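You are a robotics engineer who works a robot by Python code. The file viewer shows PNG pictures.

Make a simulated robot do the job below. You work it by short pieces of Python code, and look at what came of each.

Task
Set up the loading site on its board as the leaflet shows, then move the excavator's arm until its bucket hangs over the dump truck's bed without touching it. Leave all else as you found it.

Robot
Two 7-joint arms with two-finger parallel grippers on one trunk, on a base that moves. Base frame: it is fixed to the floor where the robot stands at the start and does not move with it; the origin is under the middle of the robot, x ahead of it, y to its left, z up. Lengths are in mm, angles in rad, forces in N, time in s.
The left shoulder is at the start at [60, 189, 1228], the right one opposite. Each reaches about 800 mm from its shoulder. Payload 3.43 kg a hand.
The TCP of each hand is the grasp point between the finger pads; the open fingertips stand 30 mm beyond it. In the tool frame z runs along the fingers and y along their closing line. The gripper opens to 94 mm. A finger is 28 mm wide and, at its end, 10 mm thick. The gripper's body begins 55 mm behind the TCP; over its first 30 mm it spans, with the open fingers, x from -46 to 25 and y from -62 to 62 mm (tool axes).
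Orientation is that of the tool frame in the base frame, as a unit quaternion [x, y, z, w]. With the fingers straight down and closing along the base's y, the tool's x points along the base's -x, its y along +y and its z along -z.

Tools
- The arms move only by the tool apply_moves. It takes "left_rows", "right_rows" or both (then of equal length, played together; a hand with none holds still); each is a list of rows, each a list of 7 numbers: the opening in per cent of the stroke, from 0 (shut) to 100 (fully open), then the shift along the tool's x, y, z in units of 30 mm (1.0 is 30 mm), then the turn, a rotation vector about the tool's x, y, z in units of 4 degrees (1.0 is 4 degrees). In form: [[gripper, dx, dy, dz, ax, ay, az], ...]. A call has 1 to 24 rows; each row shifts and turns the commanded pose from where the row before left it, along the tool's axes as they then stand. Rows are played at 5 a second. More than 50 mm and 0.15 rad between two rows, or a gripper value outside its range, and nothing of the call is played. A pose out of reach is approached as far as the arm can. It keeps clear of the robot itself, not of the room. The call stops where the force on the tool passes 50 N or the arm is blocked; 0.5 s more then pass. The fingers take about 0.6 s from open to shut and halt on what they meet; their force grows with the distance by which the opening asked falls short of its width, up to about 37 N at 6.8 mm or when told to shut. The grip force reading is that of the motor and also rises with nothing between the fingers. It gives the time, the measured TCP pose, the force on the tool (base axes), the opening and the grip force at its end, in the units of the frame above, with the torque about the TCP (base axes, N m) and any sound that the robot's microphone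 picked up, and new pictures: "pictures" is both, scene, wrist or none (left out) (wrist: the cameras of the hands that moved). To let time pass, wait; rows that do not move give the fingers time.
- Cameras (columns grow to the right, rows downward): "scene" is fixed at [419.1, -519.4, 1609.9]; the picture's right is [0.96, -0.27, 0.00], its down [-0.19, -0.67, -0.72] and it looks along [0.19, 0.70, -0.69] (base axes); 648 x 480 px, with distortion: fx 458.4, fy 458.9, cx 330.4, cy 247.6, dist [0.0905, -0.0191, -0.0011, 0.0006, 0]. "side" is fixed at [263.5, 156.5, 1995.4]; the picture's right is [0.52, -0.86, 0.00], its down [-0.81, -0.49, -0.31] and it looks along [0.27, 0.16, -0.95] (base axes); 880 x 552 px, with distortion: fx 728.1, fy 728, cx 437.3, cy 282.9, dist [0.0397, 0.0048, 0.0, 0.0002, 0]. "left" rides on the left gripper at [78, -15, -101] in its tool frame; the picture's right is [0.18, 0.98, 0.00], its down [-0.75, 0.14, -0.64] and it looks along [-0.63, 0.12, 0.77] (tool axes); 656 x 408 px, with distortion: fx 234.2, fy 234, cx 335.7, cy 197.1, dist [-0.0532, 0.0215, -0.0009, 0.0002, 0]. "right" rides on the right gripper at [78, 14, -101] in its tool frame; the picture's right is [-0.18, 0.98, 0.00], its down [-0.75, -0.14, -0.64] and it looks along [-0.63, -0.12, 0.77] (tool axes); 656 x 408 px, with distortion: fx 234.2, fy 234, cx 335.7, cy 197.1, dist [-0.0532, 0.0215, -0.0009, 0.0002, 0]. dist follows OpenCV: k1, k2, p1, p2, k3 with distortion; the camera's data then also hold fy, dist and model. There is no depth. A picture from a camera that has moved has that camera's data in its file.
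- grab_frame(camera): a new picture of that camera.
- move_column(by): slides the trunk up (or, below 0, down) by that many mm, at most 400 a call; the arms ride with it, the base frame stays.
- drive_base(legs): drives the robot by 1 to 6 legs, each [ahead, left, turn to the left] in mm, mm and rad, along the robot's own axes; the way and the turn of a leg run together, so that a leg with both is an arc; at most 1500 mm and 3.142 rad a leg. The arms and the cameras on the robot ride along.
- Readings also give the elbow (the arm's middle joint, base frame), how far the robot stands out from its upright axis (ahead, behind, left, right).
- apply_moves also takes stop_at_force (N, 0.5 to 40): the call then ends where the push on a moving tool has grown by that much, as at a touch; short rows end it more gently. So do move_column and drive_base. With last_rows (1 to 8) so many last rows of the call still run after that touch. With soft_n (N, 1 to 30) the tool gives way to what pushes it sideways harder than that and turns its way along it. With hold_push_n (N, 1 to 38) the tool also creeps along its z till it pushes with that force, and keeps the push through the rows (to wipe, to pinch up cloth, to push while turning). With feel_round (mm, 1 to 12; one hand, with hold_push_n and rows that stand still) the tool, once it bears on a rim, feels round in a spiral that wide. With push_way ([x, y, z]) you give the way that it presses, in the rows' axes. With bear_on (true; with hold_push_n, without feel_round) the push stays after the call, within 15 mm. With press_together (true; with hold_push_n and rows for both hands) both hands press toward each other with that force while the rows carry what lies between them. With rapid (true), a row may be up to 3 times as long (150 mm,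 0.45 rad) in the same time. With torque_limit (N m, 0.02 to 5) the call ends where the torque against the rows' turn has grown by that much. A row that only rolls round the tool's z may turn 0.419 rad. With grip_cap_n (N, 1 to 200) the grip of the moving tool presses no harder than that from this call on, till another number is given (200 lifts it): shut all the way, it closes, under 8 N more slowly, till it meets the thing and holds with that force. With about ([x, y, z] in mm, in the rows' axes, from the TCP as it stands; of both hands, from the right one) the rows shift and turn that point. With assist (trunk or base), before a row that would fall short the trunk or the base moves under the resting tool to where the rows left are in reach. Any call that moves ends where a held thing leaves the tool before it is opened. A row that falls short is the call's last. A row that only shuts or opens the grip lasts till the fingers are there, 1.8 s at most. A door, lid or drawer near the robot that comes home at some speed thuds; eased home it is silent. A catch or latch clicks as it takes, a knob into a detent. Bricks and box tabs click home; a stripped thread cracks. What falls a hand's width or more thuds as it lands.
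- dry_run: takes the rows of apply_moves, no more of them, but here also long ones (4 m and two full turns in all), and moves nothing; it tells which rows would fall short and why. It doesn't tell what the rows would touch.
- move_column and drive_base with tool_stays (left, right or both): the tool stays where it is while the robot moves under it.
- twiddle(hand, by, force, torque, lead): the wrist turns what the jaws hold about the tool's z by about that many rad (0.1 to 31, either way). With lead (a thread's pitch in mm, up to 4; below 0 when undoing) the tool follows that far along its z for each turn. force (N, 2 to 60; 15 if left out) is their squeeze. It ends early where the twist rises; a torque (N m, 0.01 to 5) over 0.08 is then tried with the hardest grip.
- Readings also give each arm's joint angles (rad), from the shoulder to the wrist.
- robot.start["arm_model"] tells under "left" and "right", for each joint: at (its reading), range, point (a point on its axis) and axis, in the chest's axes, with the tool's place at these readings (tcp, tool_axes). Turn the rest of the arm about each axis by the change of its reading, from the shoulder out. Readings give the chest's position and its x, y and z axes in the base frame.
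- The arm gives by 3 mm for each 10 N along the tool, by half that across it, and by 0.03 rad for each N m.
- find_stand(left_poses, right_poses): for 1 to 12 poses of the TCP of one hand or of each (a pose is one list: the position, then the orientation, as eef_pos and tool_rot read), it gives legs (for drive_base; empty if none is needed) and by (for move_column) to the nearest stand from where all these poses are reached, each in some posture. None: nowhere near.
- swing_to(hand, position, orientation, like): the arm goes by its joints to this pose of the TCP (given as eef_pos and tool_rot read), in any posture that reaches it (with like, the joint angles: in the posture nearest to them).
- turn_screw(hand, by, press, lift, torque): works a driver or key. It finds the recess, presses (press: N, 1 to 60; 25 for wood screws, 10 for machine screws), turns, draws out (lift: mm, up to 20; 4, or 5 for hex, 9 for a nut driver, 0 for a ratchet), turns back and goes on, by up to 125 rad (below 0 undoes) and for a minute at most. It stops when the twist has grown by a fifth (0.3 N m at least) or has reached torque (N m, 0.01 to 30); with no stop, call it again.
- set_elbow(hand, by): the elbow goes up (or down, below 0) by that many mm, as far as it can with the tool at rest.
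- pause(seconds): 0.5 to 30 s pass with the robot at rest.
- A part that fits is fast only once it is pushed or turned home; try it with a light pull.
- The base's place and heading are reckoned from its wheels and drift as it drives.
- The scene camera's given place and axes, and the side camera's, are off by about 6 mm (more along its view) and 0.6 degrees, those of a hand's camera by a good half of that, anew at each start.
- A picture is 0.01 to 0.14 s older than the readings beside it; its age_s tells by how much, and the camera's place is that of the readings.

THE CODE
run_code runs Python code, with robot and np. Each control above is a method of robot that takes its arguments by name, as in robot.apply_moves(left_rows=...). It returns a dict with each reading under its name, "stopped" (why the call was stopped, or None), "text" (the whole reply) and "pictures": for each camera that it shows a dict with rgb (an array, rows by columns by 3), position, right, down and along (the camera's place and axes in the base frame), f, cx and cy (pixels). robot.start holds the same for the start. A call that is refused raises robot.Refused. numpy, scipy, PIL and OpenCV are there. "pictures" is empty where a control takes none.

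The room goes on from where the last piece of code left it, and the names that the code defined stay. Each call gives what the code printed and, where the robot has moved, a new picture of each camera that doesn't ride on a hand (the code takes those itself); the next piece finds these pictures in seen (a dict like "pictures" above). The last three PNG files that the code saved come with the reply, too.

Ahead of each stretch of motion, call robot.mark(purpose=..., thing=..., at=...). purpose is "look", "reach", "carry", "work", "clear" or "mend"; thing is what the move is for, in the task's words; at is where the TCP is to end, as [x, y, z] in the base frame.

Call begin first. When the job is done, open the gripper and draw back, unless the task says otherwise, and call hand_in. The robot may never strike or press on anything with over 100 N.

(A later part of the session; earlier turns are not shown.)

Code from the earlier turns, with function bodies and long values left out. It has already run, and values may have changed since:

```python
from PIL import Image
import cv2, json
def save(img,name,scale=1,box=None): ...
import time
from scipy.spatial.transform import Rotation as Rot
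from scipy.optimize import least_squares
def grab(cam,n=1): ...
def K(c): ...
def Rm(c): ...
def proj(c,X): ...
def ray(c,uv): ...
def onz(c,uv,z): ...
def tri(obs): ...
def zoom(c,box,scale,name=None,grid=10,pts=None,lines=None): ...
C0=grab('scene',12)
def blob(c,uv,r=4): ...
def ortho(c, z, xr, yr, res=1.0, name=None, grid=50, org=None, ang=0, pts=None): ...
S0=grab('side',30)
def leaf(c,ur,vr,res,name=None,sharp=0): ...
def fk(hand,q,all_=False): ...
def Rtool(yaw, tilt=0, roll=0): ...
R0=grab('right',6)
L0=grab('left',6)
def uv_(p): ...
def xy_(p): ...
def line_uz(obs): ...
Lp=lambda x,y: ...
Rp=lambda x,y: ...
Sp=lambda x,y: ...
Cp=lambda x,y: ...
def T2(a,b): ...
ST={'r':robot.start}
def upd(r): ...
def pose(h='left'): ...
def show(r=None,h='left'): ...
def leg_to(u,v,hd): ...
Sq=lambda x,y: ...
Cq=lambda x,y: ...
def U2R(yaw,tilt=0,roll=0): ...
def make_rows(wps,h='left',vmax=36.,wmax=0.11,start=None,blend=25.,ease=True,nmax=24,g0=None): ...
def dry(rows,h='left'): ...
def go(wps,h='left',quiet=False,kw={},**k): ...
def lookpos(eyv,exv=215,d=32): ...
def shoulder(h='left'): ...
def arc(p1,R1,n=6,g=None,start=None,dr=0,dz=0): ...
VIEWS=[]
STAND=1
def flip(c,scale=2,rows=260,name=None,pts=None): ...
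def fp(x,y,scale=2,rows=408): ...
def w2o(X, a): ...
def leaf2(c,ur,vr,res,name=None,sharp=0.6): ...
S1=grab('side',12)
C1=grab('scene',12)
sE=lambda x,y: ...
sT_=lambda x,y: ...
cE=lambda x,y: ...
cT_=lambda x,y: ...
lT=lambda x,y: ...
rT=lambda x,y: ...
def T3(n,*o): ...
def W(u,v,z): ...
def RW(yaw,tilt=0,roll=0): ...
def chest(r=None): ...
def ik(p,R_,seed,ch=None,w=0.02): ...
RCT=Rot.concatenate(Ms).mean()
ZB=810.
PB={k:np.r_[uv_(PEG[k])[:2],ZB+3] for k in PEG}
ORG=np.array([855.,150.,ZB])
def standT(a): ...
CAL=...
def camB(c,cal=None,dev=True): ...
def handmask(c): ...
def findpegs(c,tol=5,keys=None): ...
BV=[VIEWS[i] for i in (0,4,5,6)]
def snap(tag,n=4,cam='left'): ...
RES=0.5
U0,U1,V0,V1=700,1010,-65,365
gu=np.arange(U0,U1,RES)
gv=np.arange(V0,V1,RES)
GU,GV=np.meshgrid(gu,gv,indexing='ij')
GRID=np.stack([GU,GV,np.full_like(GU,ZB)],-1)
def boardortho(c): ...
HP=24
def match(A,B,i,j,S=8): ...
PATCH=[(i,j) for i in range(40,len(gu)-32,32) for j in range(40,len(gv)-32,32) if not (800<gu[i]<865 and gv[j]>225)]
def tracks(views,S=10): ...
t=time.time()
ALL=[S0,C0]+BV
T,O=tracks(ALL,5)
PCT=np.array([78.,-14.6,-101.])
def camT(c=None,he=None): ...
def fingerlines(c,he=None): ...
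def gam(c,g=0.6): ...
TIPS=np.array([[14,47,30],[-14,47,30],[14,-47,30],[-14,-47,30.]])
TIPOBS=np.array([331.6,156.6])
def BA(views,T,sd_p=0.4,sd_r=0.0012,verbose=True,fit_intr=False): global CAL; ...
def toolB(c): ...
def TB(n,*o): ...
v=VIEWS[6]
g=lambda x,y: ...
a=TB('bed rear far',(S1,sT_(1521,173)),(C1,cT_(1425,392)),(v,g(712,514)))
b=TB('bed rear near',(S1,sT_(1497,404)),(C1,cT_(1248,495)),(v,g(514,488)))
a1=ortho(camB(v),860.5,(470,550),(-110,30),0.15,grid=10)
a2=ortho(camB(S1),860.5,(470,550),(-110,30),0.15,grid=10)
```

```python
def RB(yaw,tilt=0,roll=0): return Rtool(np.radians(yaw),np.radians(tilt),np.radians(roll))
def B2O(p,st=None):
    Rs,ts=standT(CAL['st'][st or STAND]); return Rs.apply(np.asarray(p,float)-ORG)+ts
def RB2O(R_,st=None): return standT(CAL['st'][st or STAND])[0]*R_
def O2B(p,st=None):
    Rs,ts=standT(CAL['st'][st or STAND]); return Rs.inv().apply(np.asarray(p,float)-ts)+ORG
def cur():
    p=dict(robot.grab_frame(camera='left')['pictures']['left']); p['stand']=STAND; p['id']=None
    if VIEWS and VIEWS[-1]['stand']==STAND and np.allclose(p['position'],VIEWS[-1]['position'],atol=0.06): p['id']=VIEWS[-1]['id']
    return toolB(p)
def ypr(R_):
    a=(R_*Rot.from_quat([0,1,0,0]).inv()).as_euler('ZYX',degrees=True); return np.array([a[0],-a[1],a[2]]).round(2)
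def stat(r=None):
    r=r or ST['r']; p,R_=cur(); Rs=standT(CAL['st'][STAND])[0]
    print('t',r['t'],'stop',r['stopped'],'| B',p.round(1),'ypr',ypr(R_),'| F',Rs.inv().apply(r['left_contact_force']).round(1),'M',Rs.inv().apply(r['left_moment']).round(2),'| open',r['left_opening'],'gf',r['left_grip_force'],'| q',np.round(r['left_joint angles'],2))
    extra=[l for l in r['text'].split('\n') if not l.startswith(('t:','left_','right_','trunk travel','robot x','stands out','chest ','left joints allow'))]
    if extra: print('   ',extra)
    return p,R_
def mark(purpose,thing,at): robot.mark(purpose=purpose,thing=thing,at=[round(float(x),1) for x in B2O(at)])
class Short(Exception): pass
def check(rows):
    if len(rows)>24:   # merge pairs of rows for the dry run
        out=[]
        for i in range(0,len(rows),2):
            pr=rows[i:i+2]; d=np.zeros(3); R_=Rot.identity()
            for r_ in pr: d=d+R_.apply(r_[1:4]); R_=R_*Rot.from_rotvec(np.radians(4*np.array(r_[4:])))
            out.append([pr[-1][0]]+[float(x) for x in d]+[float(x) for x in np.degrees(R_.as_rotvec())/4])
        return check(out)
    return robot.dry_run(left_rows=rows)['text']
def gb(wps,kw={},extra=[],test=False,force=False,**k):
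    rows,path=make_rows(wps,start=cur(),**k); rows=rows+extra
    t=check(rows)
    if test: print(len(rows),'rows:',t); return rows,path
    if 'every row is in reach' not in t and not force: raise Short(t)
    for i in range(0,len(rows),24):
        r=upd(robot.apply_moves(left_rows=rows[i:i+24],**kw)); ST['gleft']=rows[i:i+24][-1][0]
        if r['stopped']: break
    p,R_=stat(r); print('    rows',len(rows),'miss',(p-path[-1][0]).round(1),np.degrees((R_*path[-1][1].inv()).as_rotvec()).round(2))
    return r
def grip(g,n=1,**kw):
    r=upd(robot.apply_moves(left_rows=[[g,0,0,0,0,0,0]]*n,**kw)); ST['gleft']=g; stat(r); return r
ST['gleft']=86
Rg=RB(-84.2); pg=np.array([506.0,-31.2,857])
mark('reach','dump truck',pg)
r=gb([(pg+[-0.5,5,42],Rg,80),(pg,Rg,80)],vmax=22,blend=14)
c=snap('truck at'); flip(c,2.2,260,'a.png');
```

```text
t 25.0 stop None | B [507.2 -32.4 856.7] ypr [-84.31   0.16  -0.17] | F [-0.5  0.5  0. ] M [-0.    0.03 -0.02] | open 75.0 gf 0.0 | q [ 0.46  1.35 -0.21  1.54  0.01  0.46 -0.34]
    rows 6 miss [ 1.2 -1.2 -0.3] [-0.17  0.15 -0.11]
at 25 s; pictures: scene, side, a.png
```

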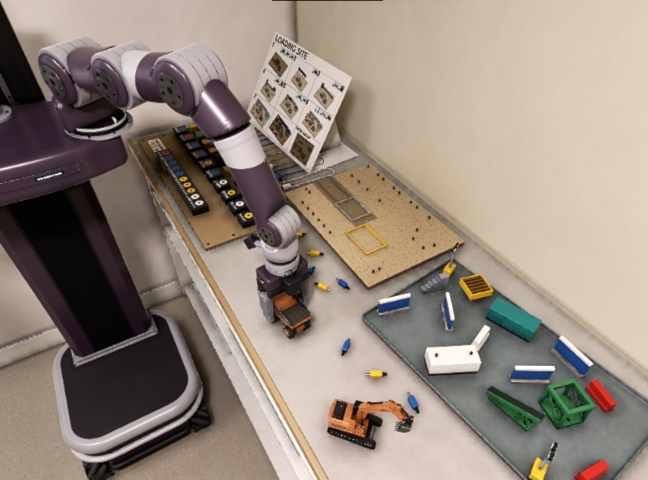

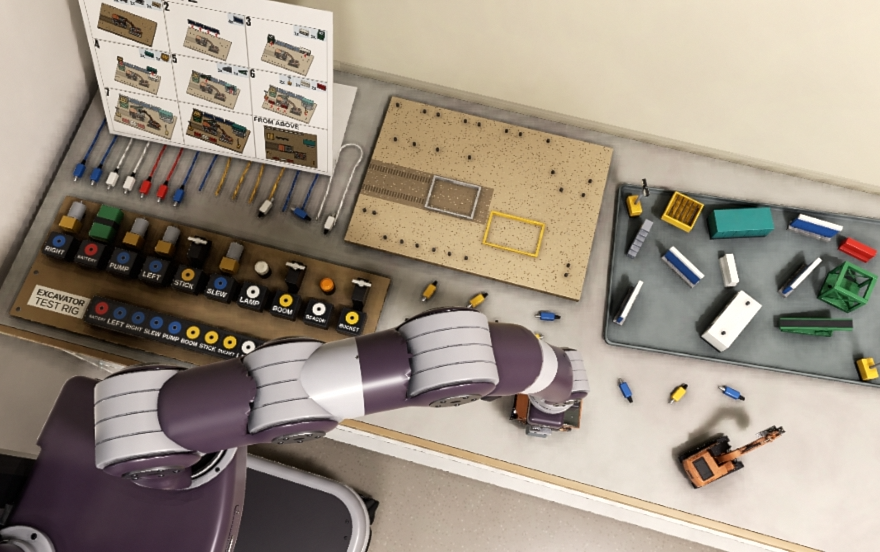

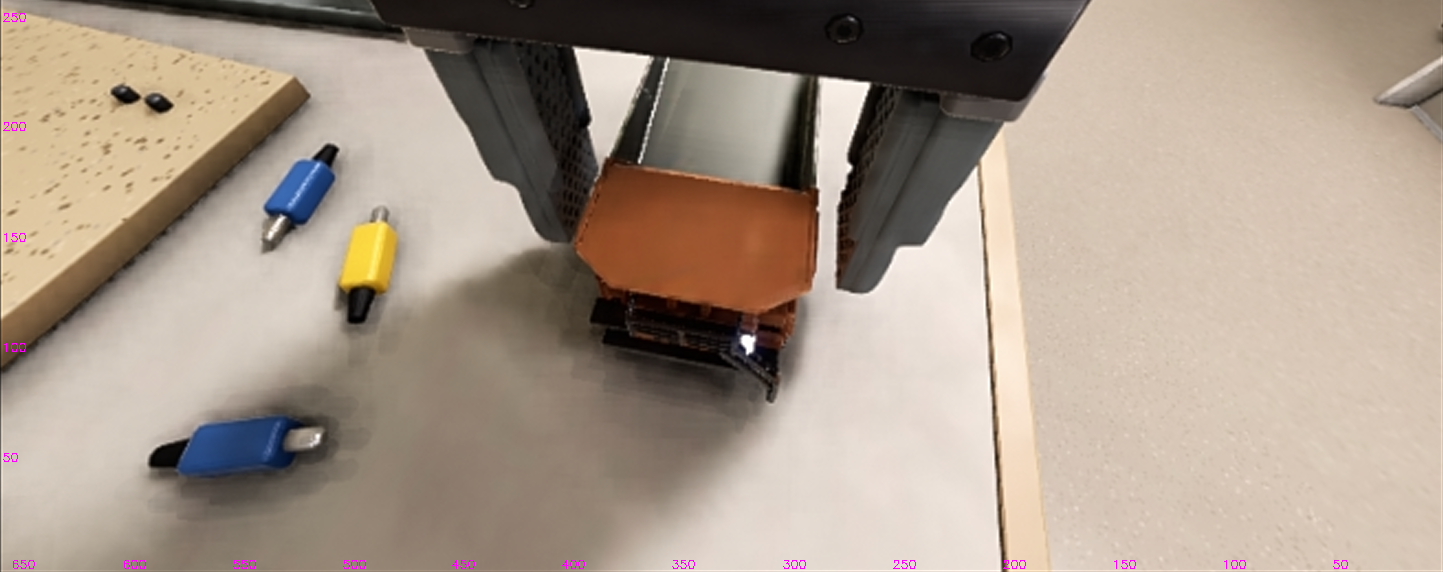

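```python
r=grip(0,grip_cap_n=20)
c=snap('truck held'); flip(c,2.2,260,'a.png')
p0,R0_=cur()
print('shoulder',O2B(shoulder()).round(1))
Rp=RB(-90)
for u in (832,845,855,865):
    gb([(p0+[0,0,60],R0_),(np.array([640,120,930]),RB(-87)),(np.array([u,212,905]),Rp),(np.array([u,212,869]),Rp)],test=True)
```

```text
t 26.1 stop None | B [505.6 -31.4 856. ] ypr [-8.43e+01 -7.00e-02 -2.10e-01] | F [ 0.1 -0.9 -0. ] M [-0.02 -0.09  0.01] | open 57.6 gf 17.6 | q [ 0.46  1.36 -0.21  1.53  0.01  0.47 -0.34]
shoulder [ 313.3  393.2 1220. ]
16 rows: every row is in reach
16 rows: every row is in reach
17 rows: left hand would fall short: row 16 (row 16: joint 6 at its end (1 is at the shoulder); short by 22.0 mm and 0.0 rad; no clear posture reaches the last pose from here; it does with the base 71.0 mm ahead and 71.0 to the left; it does with the tool turned by [0.07, -0.244, 0.0] rad about the base axes; with assist the robot looks for a place from which the rows are in reach)
17 rows: left hand would fall short: row 15, 16 (row 15: joint 6 at its end (1 is at the shoulder); short by 12.0 mm and 0.0 rad; no clear posture reaches the last pose from here; it does with the base 71.0 mm ahead and 71.0 to the left; it does with the tool turned by [0.07, -0.244, 0.0] rad about the base axes; with assist the robot looks for a place from which the rows are in reach)
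at 26 s; pictures: scene, side, a.png
```

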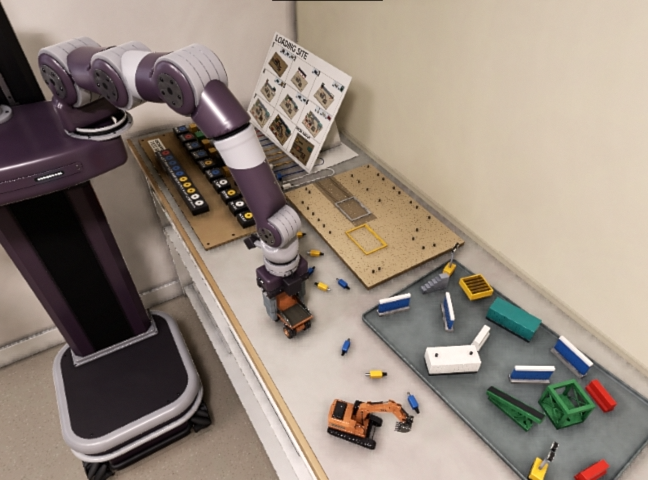

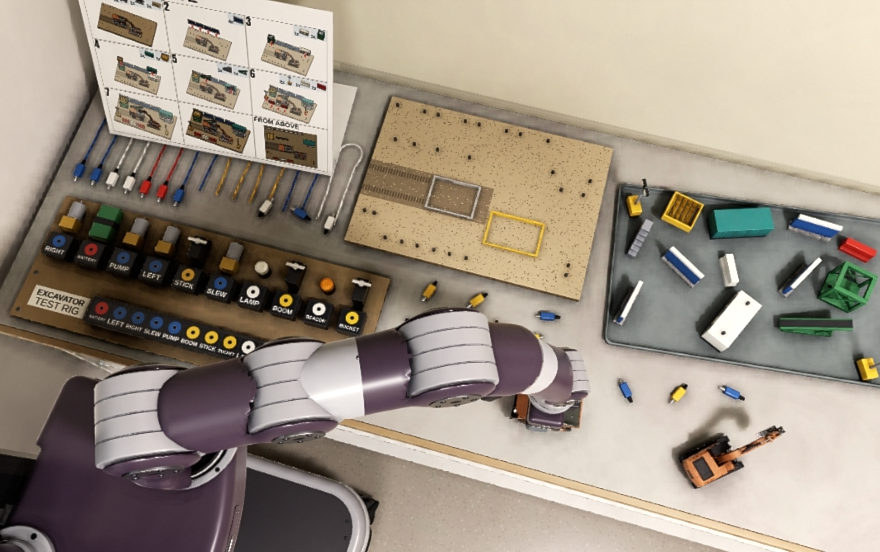

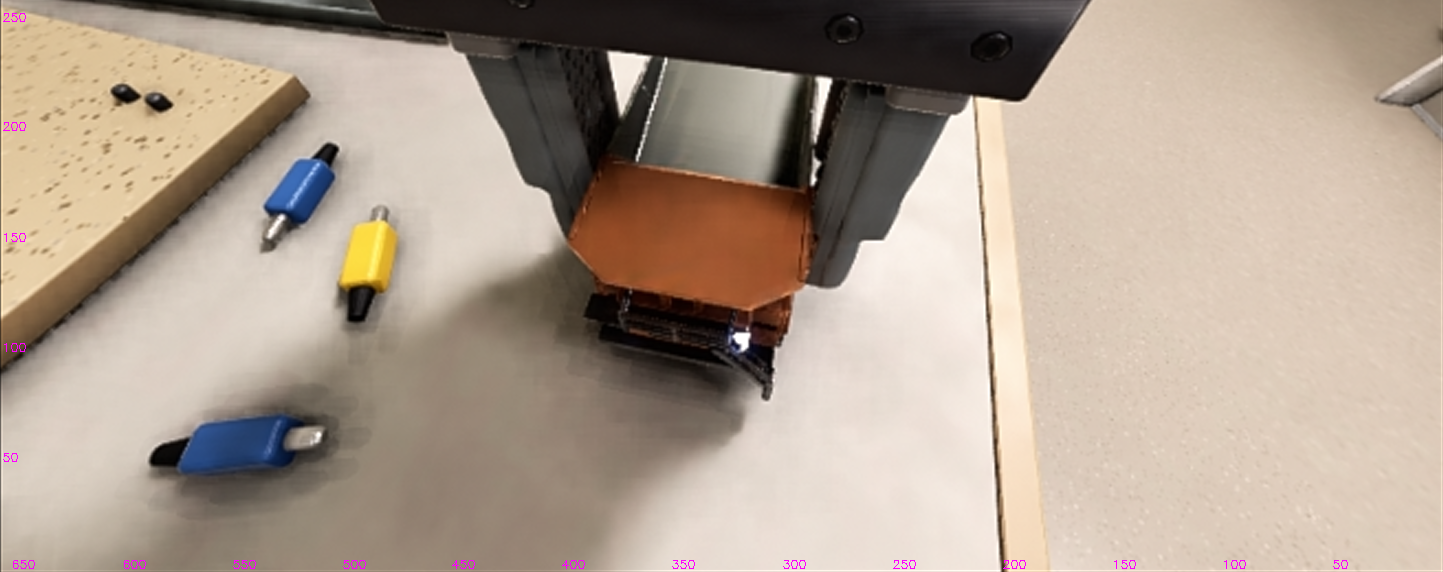

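```python
C2=grab('scene',8); C2['fixed']='scene'
a=zoom(gam(C2,0.7),(245,265,330,350),8,grid=10); b=zoom(gam(VIEWS[-1],0.55),(260,100,420,245),4.7,grid=20)[:680]
Image.fromarray(np.hstack([a,b])).save('a.png')
o1=ortho(camB(VIEWS[5]),ZB+4,(790,875),(140,250),0.16,grid=5); o2=ortho(camB(VIEWS[0]),ZB+4,(790,875),(140,250),0.16,grid=5)
o3=ortho(camB(VIEWS[4]),ZB+4,(790,875),(140,250),0.16,grid=5); o4=ortho(camB(S0),ZB+4,(790,875),(140,250),0.16,grid=5)
Image.fromarray(np.vstack([np.hstack([o1,o2]),np.hstack([o3,o4])])).save('b.png')
```

```text
at 26 s; pictures: a.png, b.png
```

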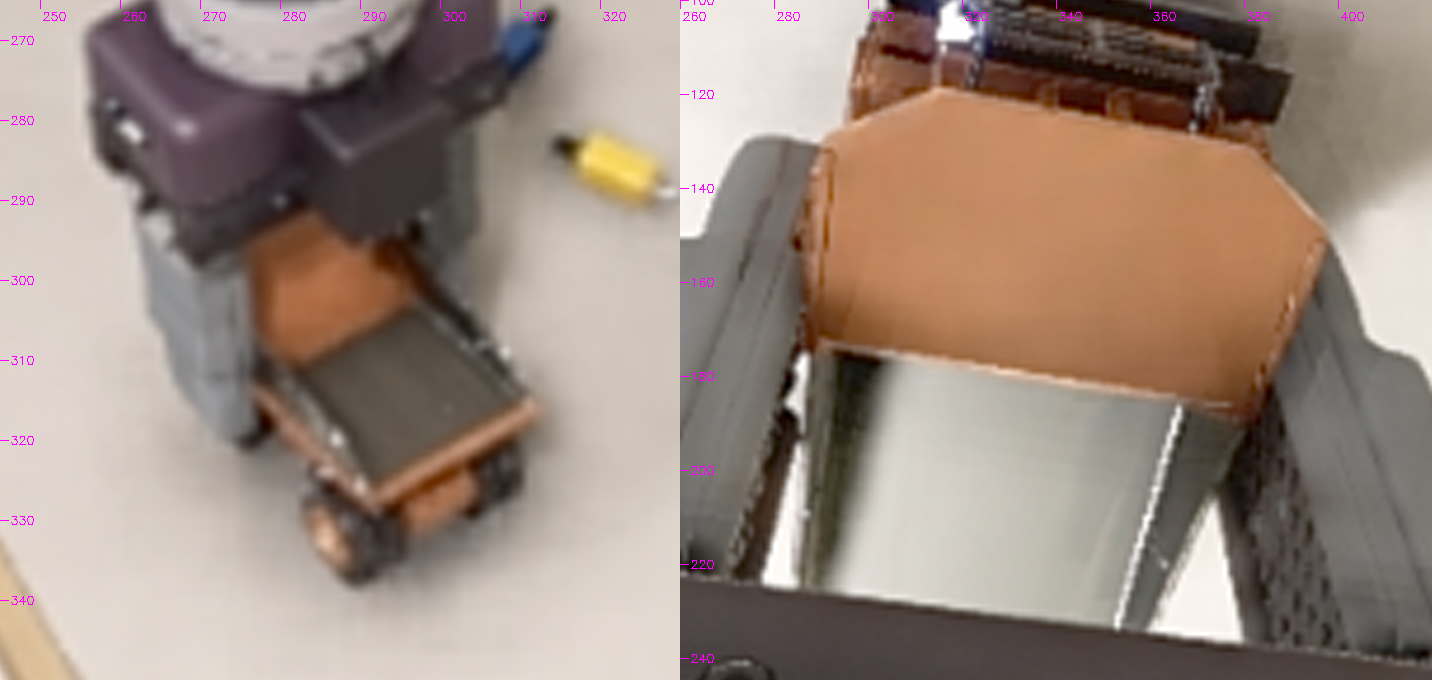

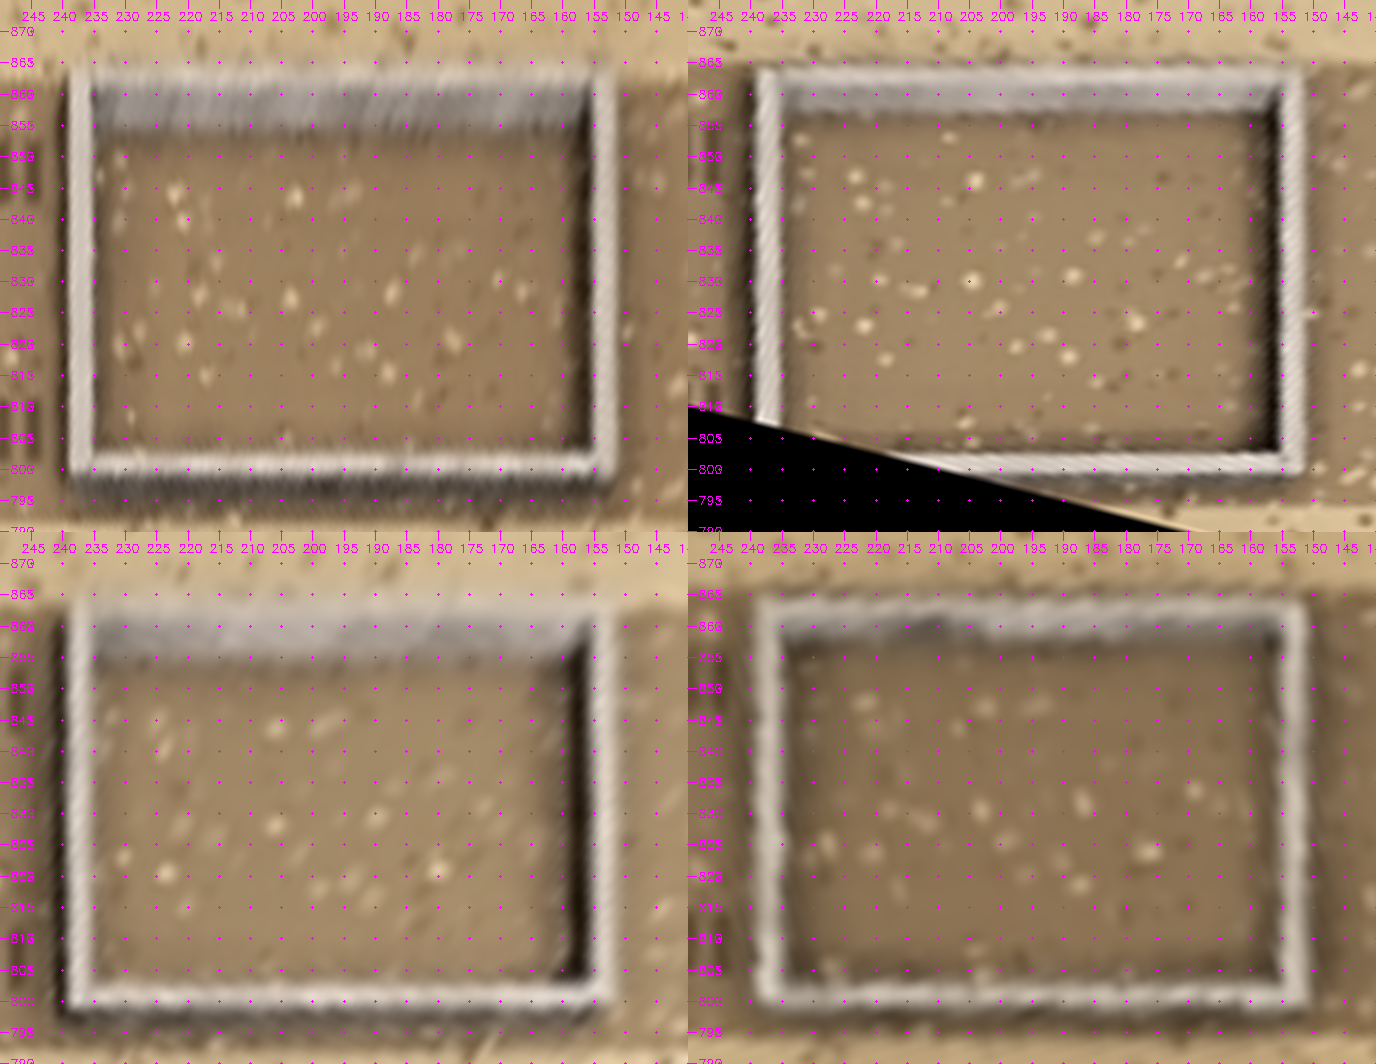

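```python
ct=camT()
g=lambda x,y:np.array([260+(x-680)/4.7,100+y/4.7])
for n,p,z in [('canopy rear R',(818,340),-2.5),('canopy rear L',(1257,413),-2.5),('canopy front R',(938,87),-4),('canopy front L',(1253,151),-4),('canopy corner L',(1326,231),-4),('canopy corner R',(828,131),-4),('deck R',(852,60),20),('deck R',(851,110),20),('deck L',(1292,75),20),('bed side R',(803,580),5),('bed side L',(1155,622),5)]:
    print(n,onz(ct,g(*p),z).round(1))
# wheel size from the start pictures
for cam,hub,pts in ((L0,lT(286,450),[lT(286,483),lT(222,452),lT(357,435)]),(R0,rT(1090,476),[rT(1075,519),rT(990,470),rT(1185,465)])):
    H=tri([(L0,lT(286,450)),(R0,rT(1090,476))])[0]; n_=xy_([np.cos(0.1),np.sin(0.1),0])
    for p in pts:
        d=ray(cam,p); X=cam['position']+d*((H-cam['position'])@n_)/(d@n_); print(uv_(X-H).round(1),end=' ')
    print()
```

```text
canopy rear R [  6.2 -24.7  -2.5]
canopy rear L [ 5.2 26.6 -2.5]
canopy front R [ 37.9 -15.3  -4. ]
canopy front L [37.1 15.7 -4. ]
canopy corner L [30.2 25.7 -4. ]
canopy corner R [ 31.7 -25.1  -4. ]
deck R [ 29.6 -25.7  20. ]
deck R [ 23.6 -25.3  20. ]
deck L [37.1 24.3 20. ]
bed side R [-41.3 -25.3   5. ]
bed side L [-40.9  26.9   5. ]
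[ -0.4   3.8 -18.7] [-1.4 14.   0.7] [  1.3 -13.4  -2.2] 
[-0.7  7.1 -7.8] [-0.5  5.4 12.6] [  1.3 -13.4  -4.9]
at 26 s; pictures: none, as the robot has not moved
```

```python
ptr=np.array([831.7,195+16.3,868.5])
mark('carry','dump truck',ptr)
p0,R0_=cur()
r=gb([(p0+[0,0,22],R0_)],vmax=8,blend=5)
c=snap('truck lifted'); C2=grab('scene',6)
a=zoom(gam(C2,0.7),(245,255,330,340),8,grid=10); b=zoom(gam(VIEWS[-1],0.55),(260,100,420,245),4.7,grid=20)[:680]
Image.fromarray(np.hstack([a,b])).save('a.png')
```

```text
t 27.4 stop None | B [504.6 -30.6 879.2] ypr [-84.22  -0.11  -0.26] | F [ 0.6  1.  -0.7] M [0.01 0.01 0.01] | open 57.6 gf 17.6 | q [ 0.46  1.3  -0.22  1.57  0.01  0.49 -0.34]
    rows 4 miss [-1.   0.8  1.2] [0.04 0.05 0.08]
at 28 s; pictures: scene, side, a.png
```

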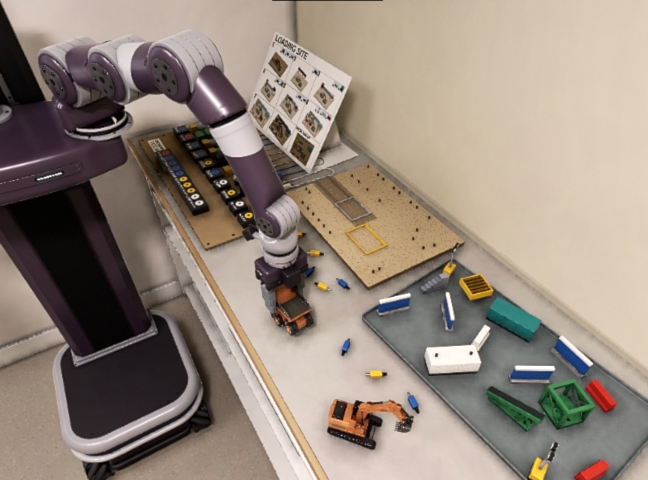

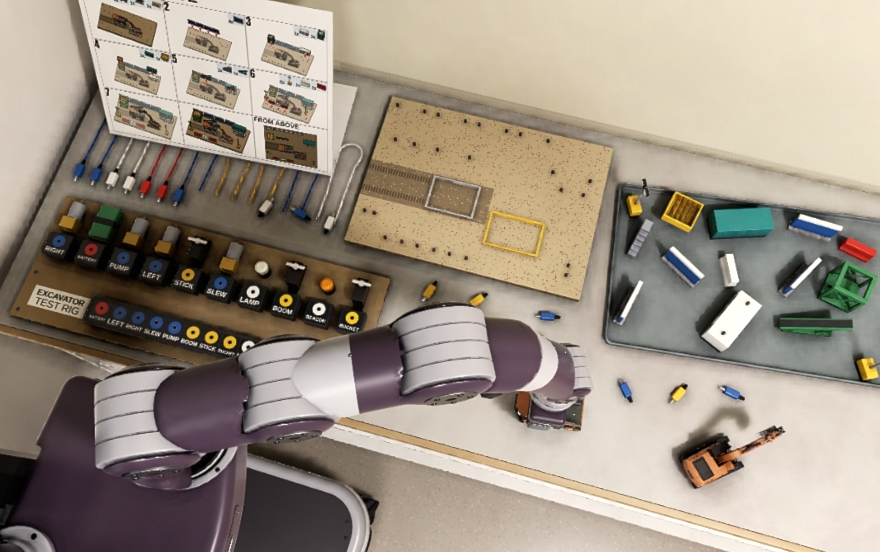

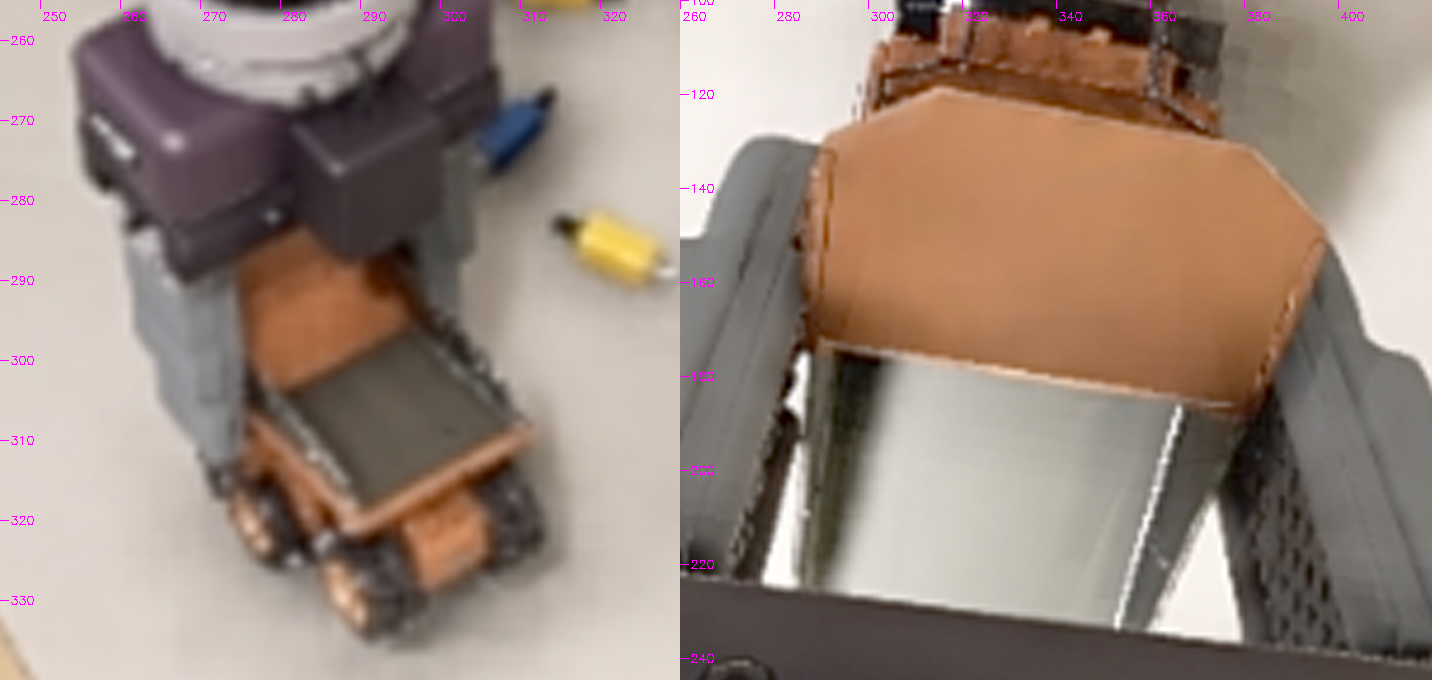

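```python
mark('mend','dump truck',p0)
p1,R1_=cur()
r=gb([(p1+[0,0,-22.3],R1_)],vmax=5,blend=4,kw=dict(stop_at_force=8))
c=snap('truck back'); C2=grab('scene',6)
a=zoom(gam(C2,0.7),(245,265,330,350),8,grid=10); b=zoom(gam(VIEWS[-1],0.55),(260,100,420,245),4.7,grid=20)[:680]
Image.fromarray(np.hstack([a,b])).save('a.png')
def planeview(c,o,e1,e2,r1,r2,res,grid=10,g=0.7):
    A_=np.arange(r1[0],r1[1],res); B_=np.arange(r2[1],r2[0],-res); BB,AA=np.meshgrid(B_,A_,indexing='ij')
    Wp=np.asarray(o,float)+AA[...,None]*np.asarray(e1,float)+BB[...,None]*np.asarray(e2,float); uv=proj(c,Wp).astype(np.float32)
    im=cv2.remap(gam(c,g),uv[...,0],uv[...,1],cv2.INTER_CUBIC)
    if grid:
        xs=np.arange(np.ceil(r1[0]/grid)*grid,r1[1],grid); ys=np.arange(np.ceil(r2[0]/grid)*grid,r2[1],grid)
        for x in xs:
            cv2.putText(im,'%g'%x,(int((x-r1[0])/res)-8,12),0,0.38,(255,0,255),1)
            for y in ys: cv2.circle(im,(int(round((x-r1[0])/res)),int(round((r2[1]-y)/res))),1,(255,0,255),-1)
        for y in ys: cv2.putText(im,'%g'%y,(2,int((r2[1]-y)/res)+4),0,0.38,(255,0,255),1)
    return im
Ha=tri([(L0,lT(286,450)),(R0,rT(1090,476))])[0]; Hb=tri([(L0,lT(543,403)),(R0,rT(1397,358))])[0]
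fw=(Ha-Hb); fw[2]=0; fw/=np.linalg.norm(fw); mid=(Ha+Hb)/2+xy_([1.5,0,0])
Image.fromarray(np.vstack([planeview(cc_,mid,fw,[0,0,1],(-60,70),(-20,58),0.13) for cc_ in (R0,L0)])).save('b.png')
```

```text
t 29.4 stop None | B [505.8 -29.7 856.7] ypr [-84.36  -0.19  -0.3 ] | F [-0.  -0.8 -0.3] M [ 0.02  0.01 -0.01] | open 57.6 gf 17.9 | q [ 0.46  1.35 -0.2   1.53  0.01  0.47 -0.34]
    rows 7 miss [ 1.2  0.6 -0.4] [ 0.08  0.04 -0.15]
at 29 s; pictures: scene, side, a.png, b.png
```

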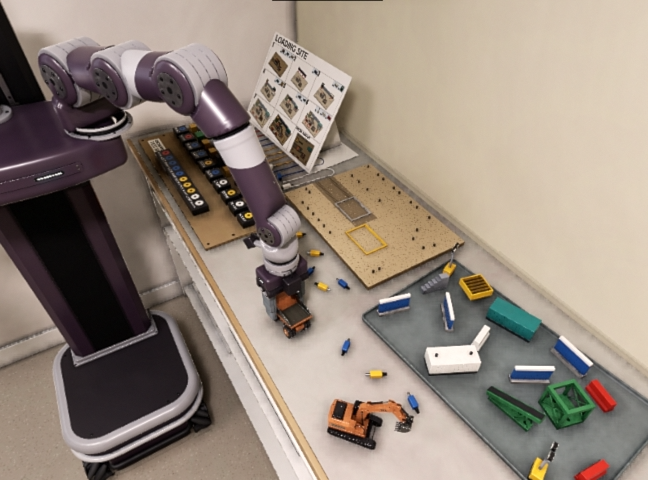

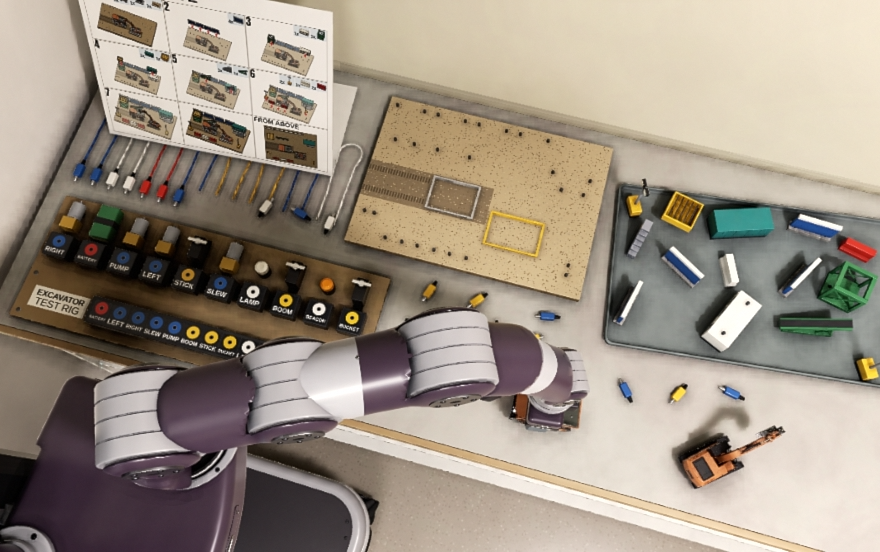

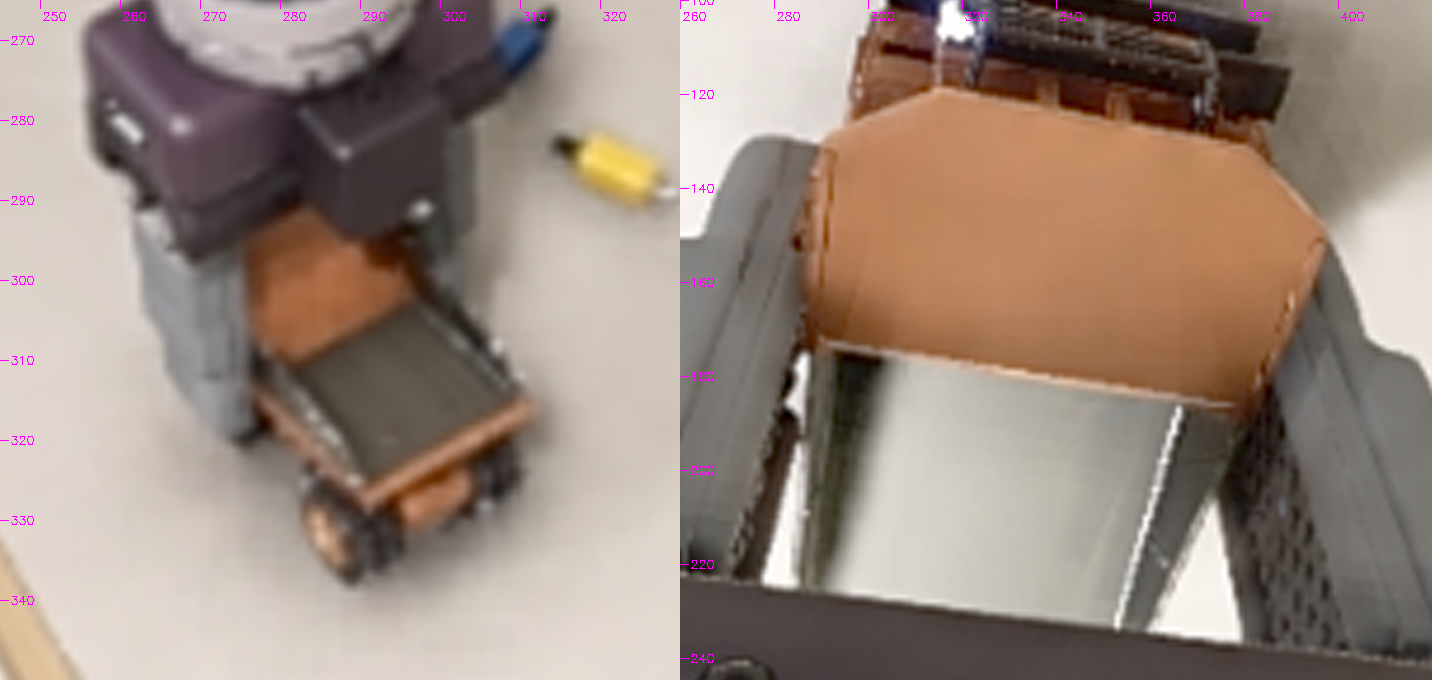

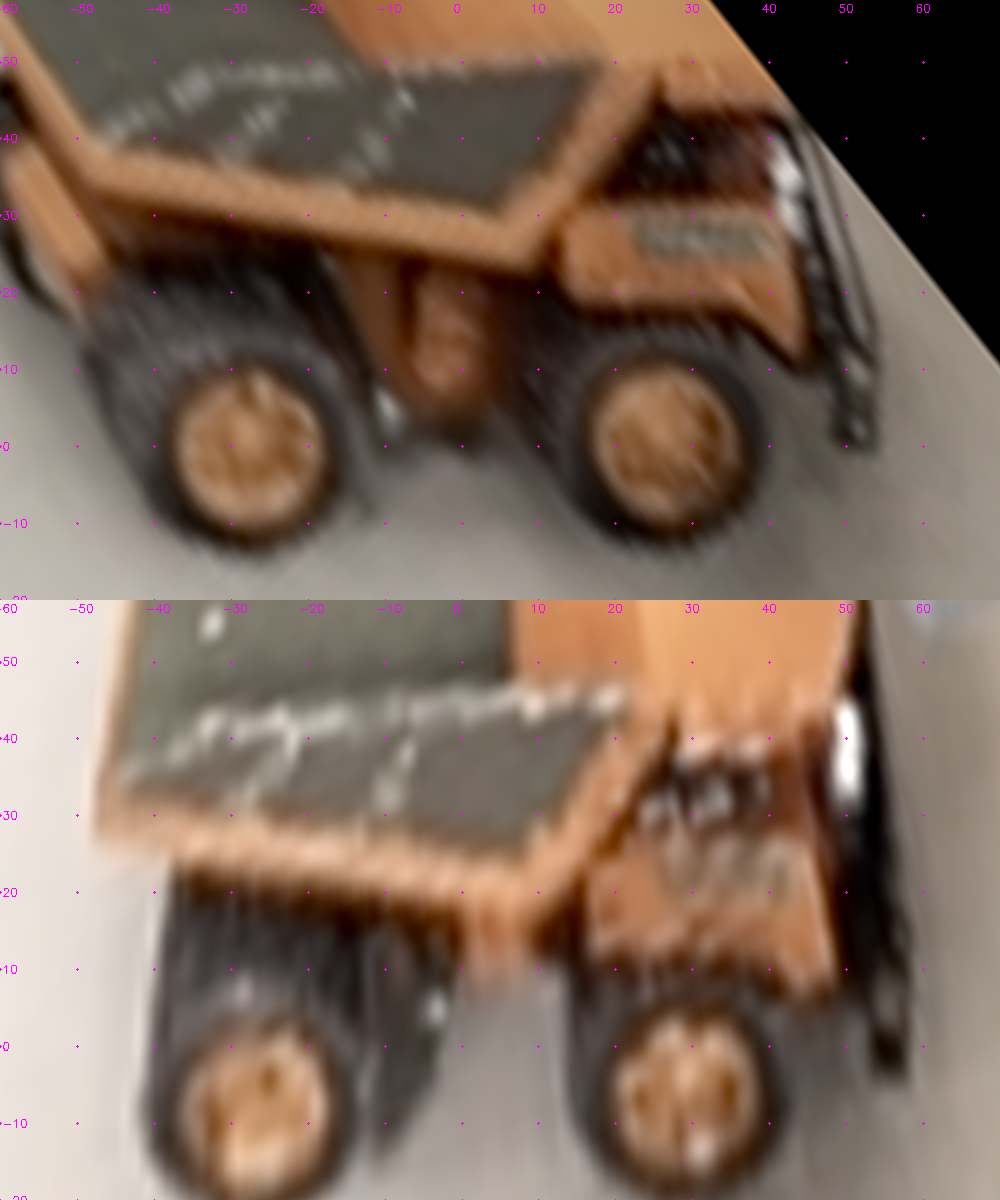

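```python
p1,R1_=cur(); pg=p1+R1_.apply([25.5,0,0])
mark('mend','dump truck',pg)
r=upd(robot.apply_moves(left_rows=[[74,0,0,0,0,0,0],[74,0.2,0,0,0,0,0],[74,0.4,0,0,0,0,0],[74,0.25,0,0,0,0,0]])); stat()
r=grip(0,grip_cap_n=25)
c=snap('truck regrip'); C2=grab('scene',6)
a=zoom(gam(C2,0.7),(240,255,325,340),8,grid=10); b=zoom(gam(VIEWS[-1],0.55),(260,100,420,245),4.7,grid=20)[:680]
Image.fromarray(np.hstack([a,b])).save('a.png')
```

```text
t 30.9 stop None | B [501.9  -5.3 857. ] ypr [-84.28  -0.12  -0.16] | F [-0.3 -0.7  0. ] M [-0.06  0.02  0.  ] | open 69.7 gf 0.0 | q [ 0.48  1.29 -0.16  1.64  0.01  0.38 -0.36]
t 31.9 stop None | B [503.1  -5.9 855. ] ypr [-8.438e+01 -7.000e-02 -2.000e-02] | F [-0.1 -0.4  0.6] M [-0.02 -0.04 -0.01] | open 57.5 gf 21.9 | q [ 0.47  1.29 -0.16  1.64  0.    0.37 -0.35]
at 32 s; pictures: scene, side, a.png
```

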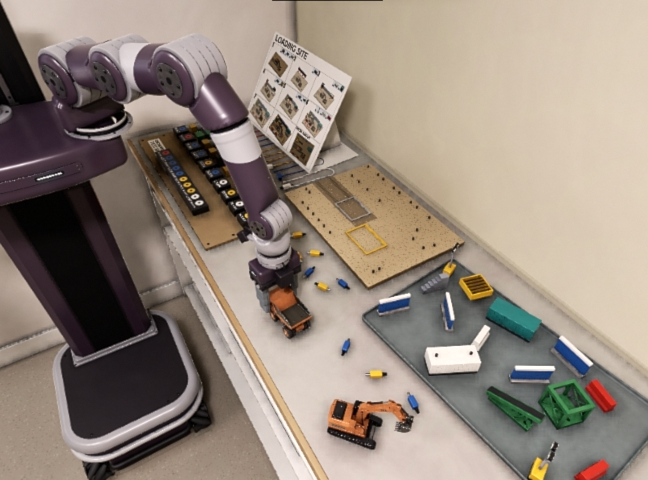

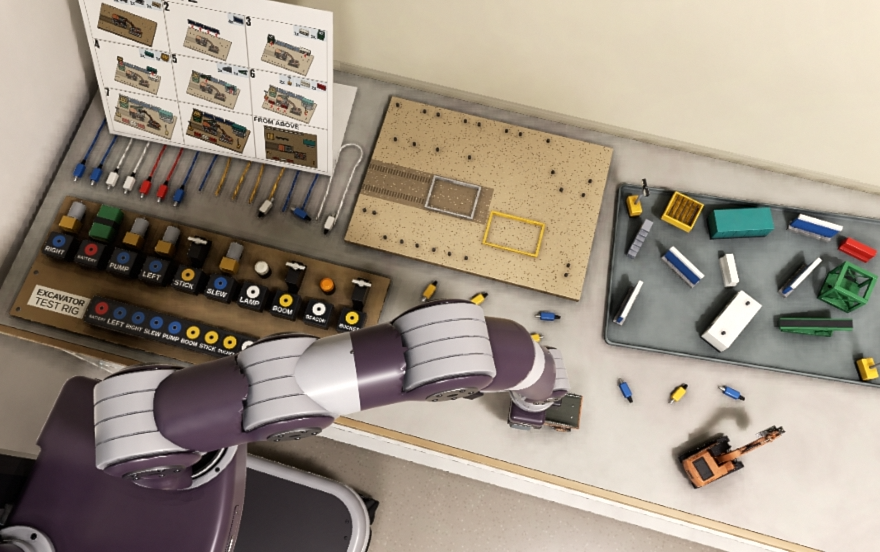

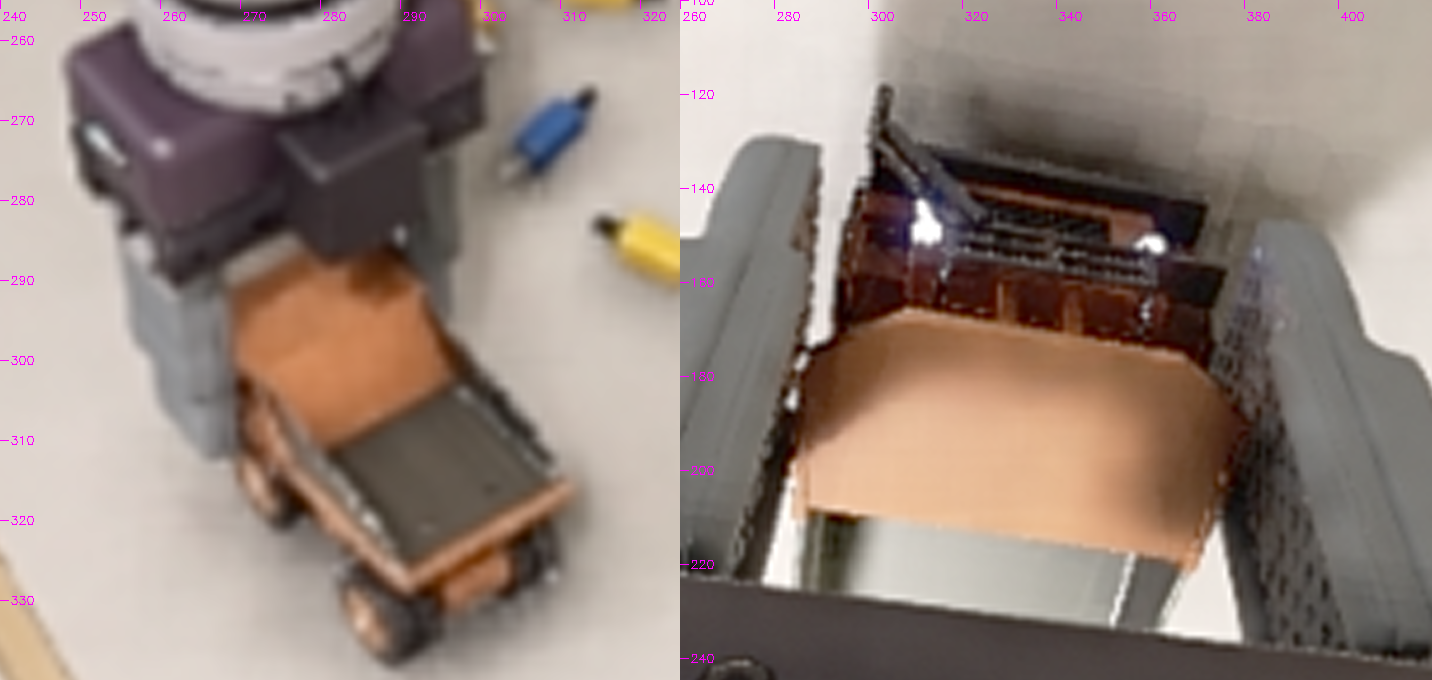

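```python
p1,R1_=cur()
# truck frame: centre between the axles, from the hand pose (pad centre at s=42)
fw=np.array([-np.sin(np.radians(5.7)),np.cos(np.radians(5.7)),0]); 
g=lambda x,y:np.array([260+(x-680)/4.7,100+y/4.7])
print([onz(camT(),g(*p),z).round(1) for p,z in [((806,506),-2.5),((1186,553),-2.5),((905,309),-4),((1183,354),-4)]])
Tc=np.array([502.5,-5.5,0])-42*fw
Rg=RB(-84.3,48); tip=Tc+39*fw+[0,0,820]; pg=tip-Rg.apply([0,0,30]); pre=pg-Rg.apply([0,0,62])
print(Tc,pg,pre)
def ikB(p,R_,seed,**k): return ik(B2O(p),RB2O(R_),seed,**k)
def fkB(q):
    c0,A=chest(); a,b,pts=fk('left',q,True); return O2B(c0+A@a),standT(CAL['st'][STAND])[0].inv()*Rot.from_matrix(A@b),O2B(c0+pts@A.T)
up=p1+22*fw+[0,0,50]
qa,e=ikB(up,R1_,ST['r']['left_joint angles']); print(qa.round(2),e)
for j3 in (-0.2,0.5):
    qb,e=ikB(pre,Rg,[0.6,1.0-j3*0.5,j3,2.0,-0.5,-0.7,0]); print(qb.round(2),e)
    for f in np.linspace(0,1,6):
        a,b,_=fkB(qa+f*(qb-qa)); print('  ',(a+b.apply([0,0,30])).round(),(a+b.apply([78,-14,-104])).round(),ypr(b))
Rp=RB(-90,48); pp=np.array([831.7,195+39,833])-Rp.apply([0,0,30])
for z in (0,35):
    q,e=ikB(pp+[0,0,z],Rp,[1.6,1.3,-0.2,1.0,-2.1,-1.1,0.5]); print(q.round(2),e,fkB(q)[2].round().tolist())
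```

```text
[array([-19.4, -24.8,  -2.5]), array([-18.8,  24.7,  -2.5]), array([ 13. , -15.6,  -4. ]), array([12.7, 15.3, -4. ])]
[506.67142949 -47.29233394   0.        ] [500.58369051  13.69894523 840.07391819] [496.0075351   59.54610989 881.56001579]
[ 0.49  1.12 -0.16  1.81 -0.    0.36 -0.36] 5.943565333977749e-05
[ 0.77  1.24  0.04  2.23 -0.51 -1.15 -0.24] 0.00017582842259958713
   [501.  16. 875.] [ 479.   92. 1009.] [-8.438e+01 -7.000e-02 -2.000e-02]
   [526.  23. 849.] [495. 117. 969.] [-85.83   7.9    4.1 ]
   [536.  28. 833.] [503. 139. 937.] [-87.82  16.61   6.38]
   [532.  31. 829.] [500. 159. 913.] [-89.2   26.21   6.79]
   [518.  34. 838.] [489. 175. 898.] [-88.67  36.75   5.03]
   [498.  37. 861.] [469. 187. 893.] [-84.3  48.   -0. ]
[ 0.77  0.91  0.62  1.88 -0.54 -1.06 -0.18] 0.00013000947191375915
   [501.  16. 875.] [ 479.   92. 1009.] [-8.438e+01 -7.000e-02 -2.000e-02]
   [528.  20. 852.] [497. 114. 973.] [-85.48   8.02   4.23]
   [540.  24. 839.] [505. 135. 942.] [-87.2   16.82   6.6 ]
   [537.  27. 835.] [503. 154. 917.] [-88.51  26.43   7.04]
   [522.  31. 842.] [491. 172. 901.] [-88.17  36.89   5.21]
   [498.  37. 861.] [469. 187. 893.] [-84.3  48.   -0. ]
[ 1.63  1.66 -0.11  0.89 -2.11 -1.05  0.84] 0.00025583298427444705 [[313.0, 393.0, 1120.0], [313.0, 393.0, 1220.0], [471.0, 398.0, 1206.0], [630.0, 403.0, 1174.0], [713.0, 405.0, 1131.0], [832.0, 409.0, 990.0], [832.0, 357.0, 943.0]]
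[ 1.63  1.53 -0.1   1.02 -2.11 -1.04  0.82] 0.00012882558184685902 [[313.0, 393.0, 1120.0], [313.0, 393.0, 1220.0], [472.0, 398.0, 1226.0], [634.0, 403.0, 1213.0], [715.0, 405.0, 1168.0], [832.0, 409.0, 1025.0], [832.0, 357.0, 978.0]]
at 32 s; pictures: none, as the robot has not moved
```

```python
def Rz_(az,tilt,yaw):
    """fingers lean by tilt toward azimuth az; the hand's heading is about yaw"""
    a=np.radians(az); return Rot.from_rotvec(np.radians(tilt)*np.array([np.sin(a),-np.cos(a),0]))*RB(yaw)
def azs(p):
    s=O2B(shoulder()); return np.degrees(np.arctan2(p[1]-s[1],p[0]-s[0]))
tipA=Tc+62*fw+[0,0,838]; tipB=Tc+72*fw+[0,0,846]; tipC=Tc+74*fw+[0,0,850]
def attip(tip,R_): return np.asarray(tip,float)-R_.apply([0,0,30])
RA=Rz_(azs(tipA),6,-84.3); RB_=Rz_(azs(tipB),30,-84.3)
w=[(p1,R1_,88),(attip(tipA,RA),RA,88),(attip(tipB,RB_),RB_,88),(attip(tip-Rg.apply([0,0,36]),Rg),Rg,82)]
gb(w,test=True,vmax=25,wmax=0.1,blend=10)
w2=w+[(pg,Rg),(pg+[0,0,60],Rg),(pp+[0,0,45],Rp),(pp,Rp)]
rows,path=gb(w2,test=True,vmax=45,wmax=0.14,blend=10)
```

```text
10 rows: every row is in reach
20 rows: every row is in reach
at 32 s; pictures: scene, side
```

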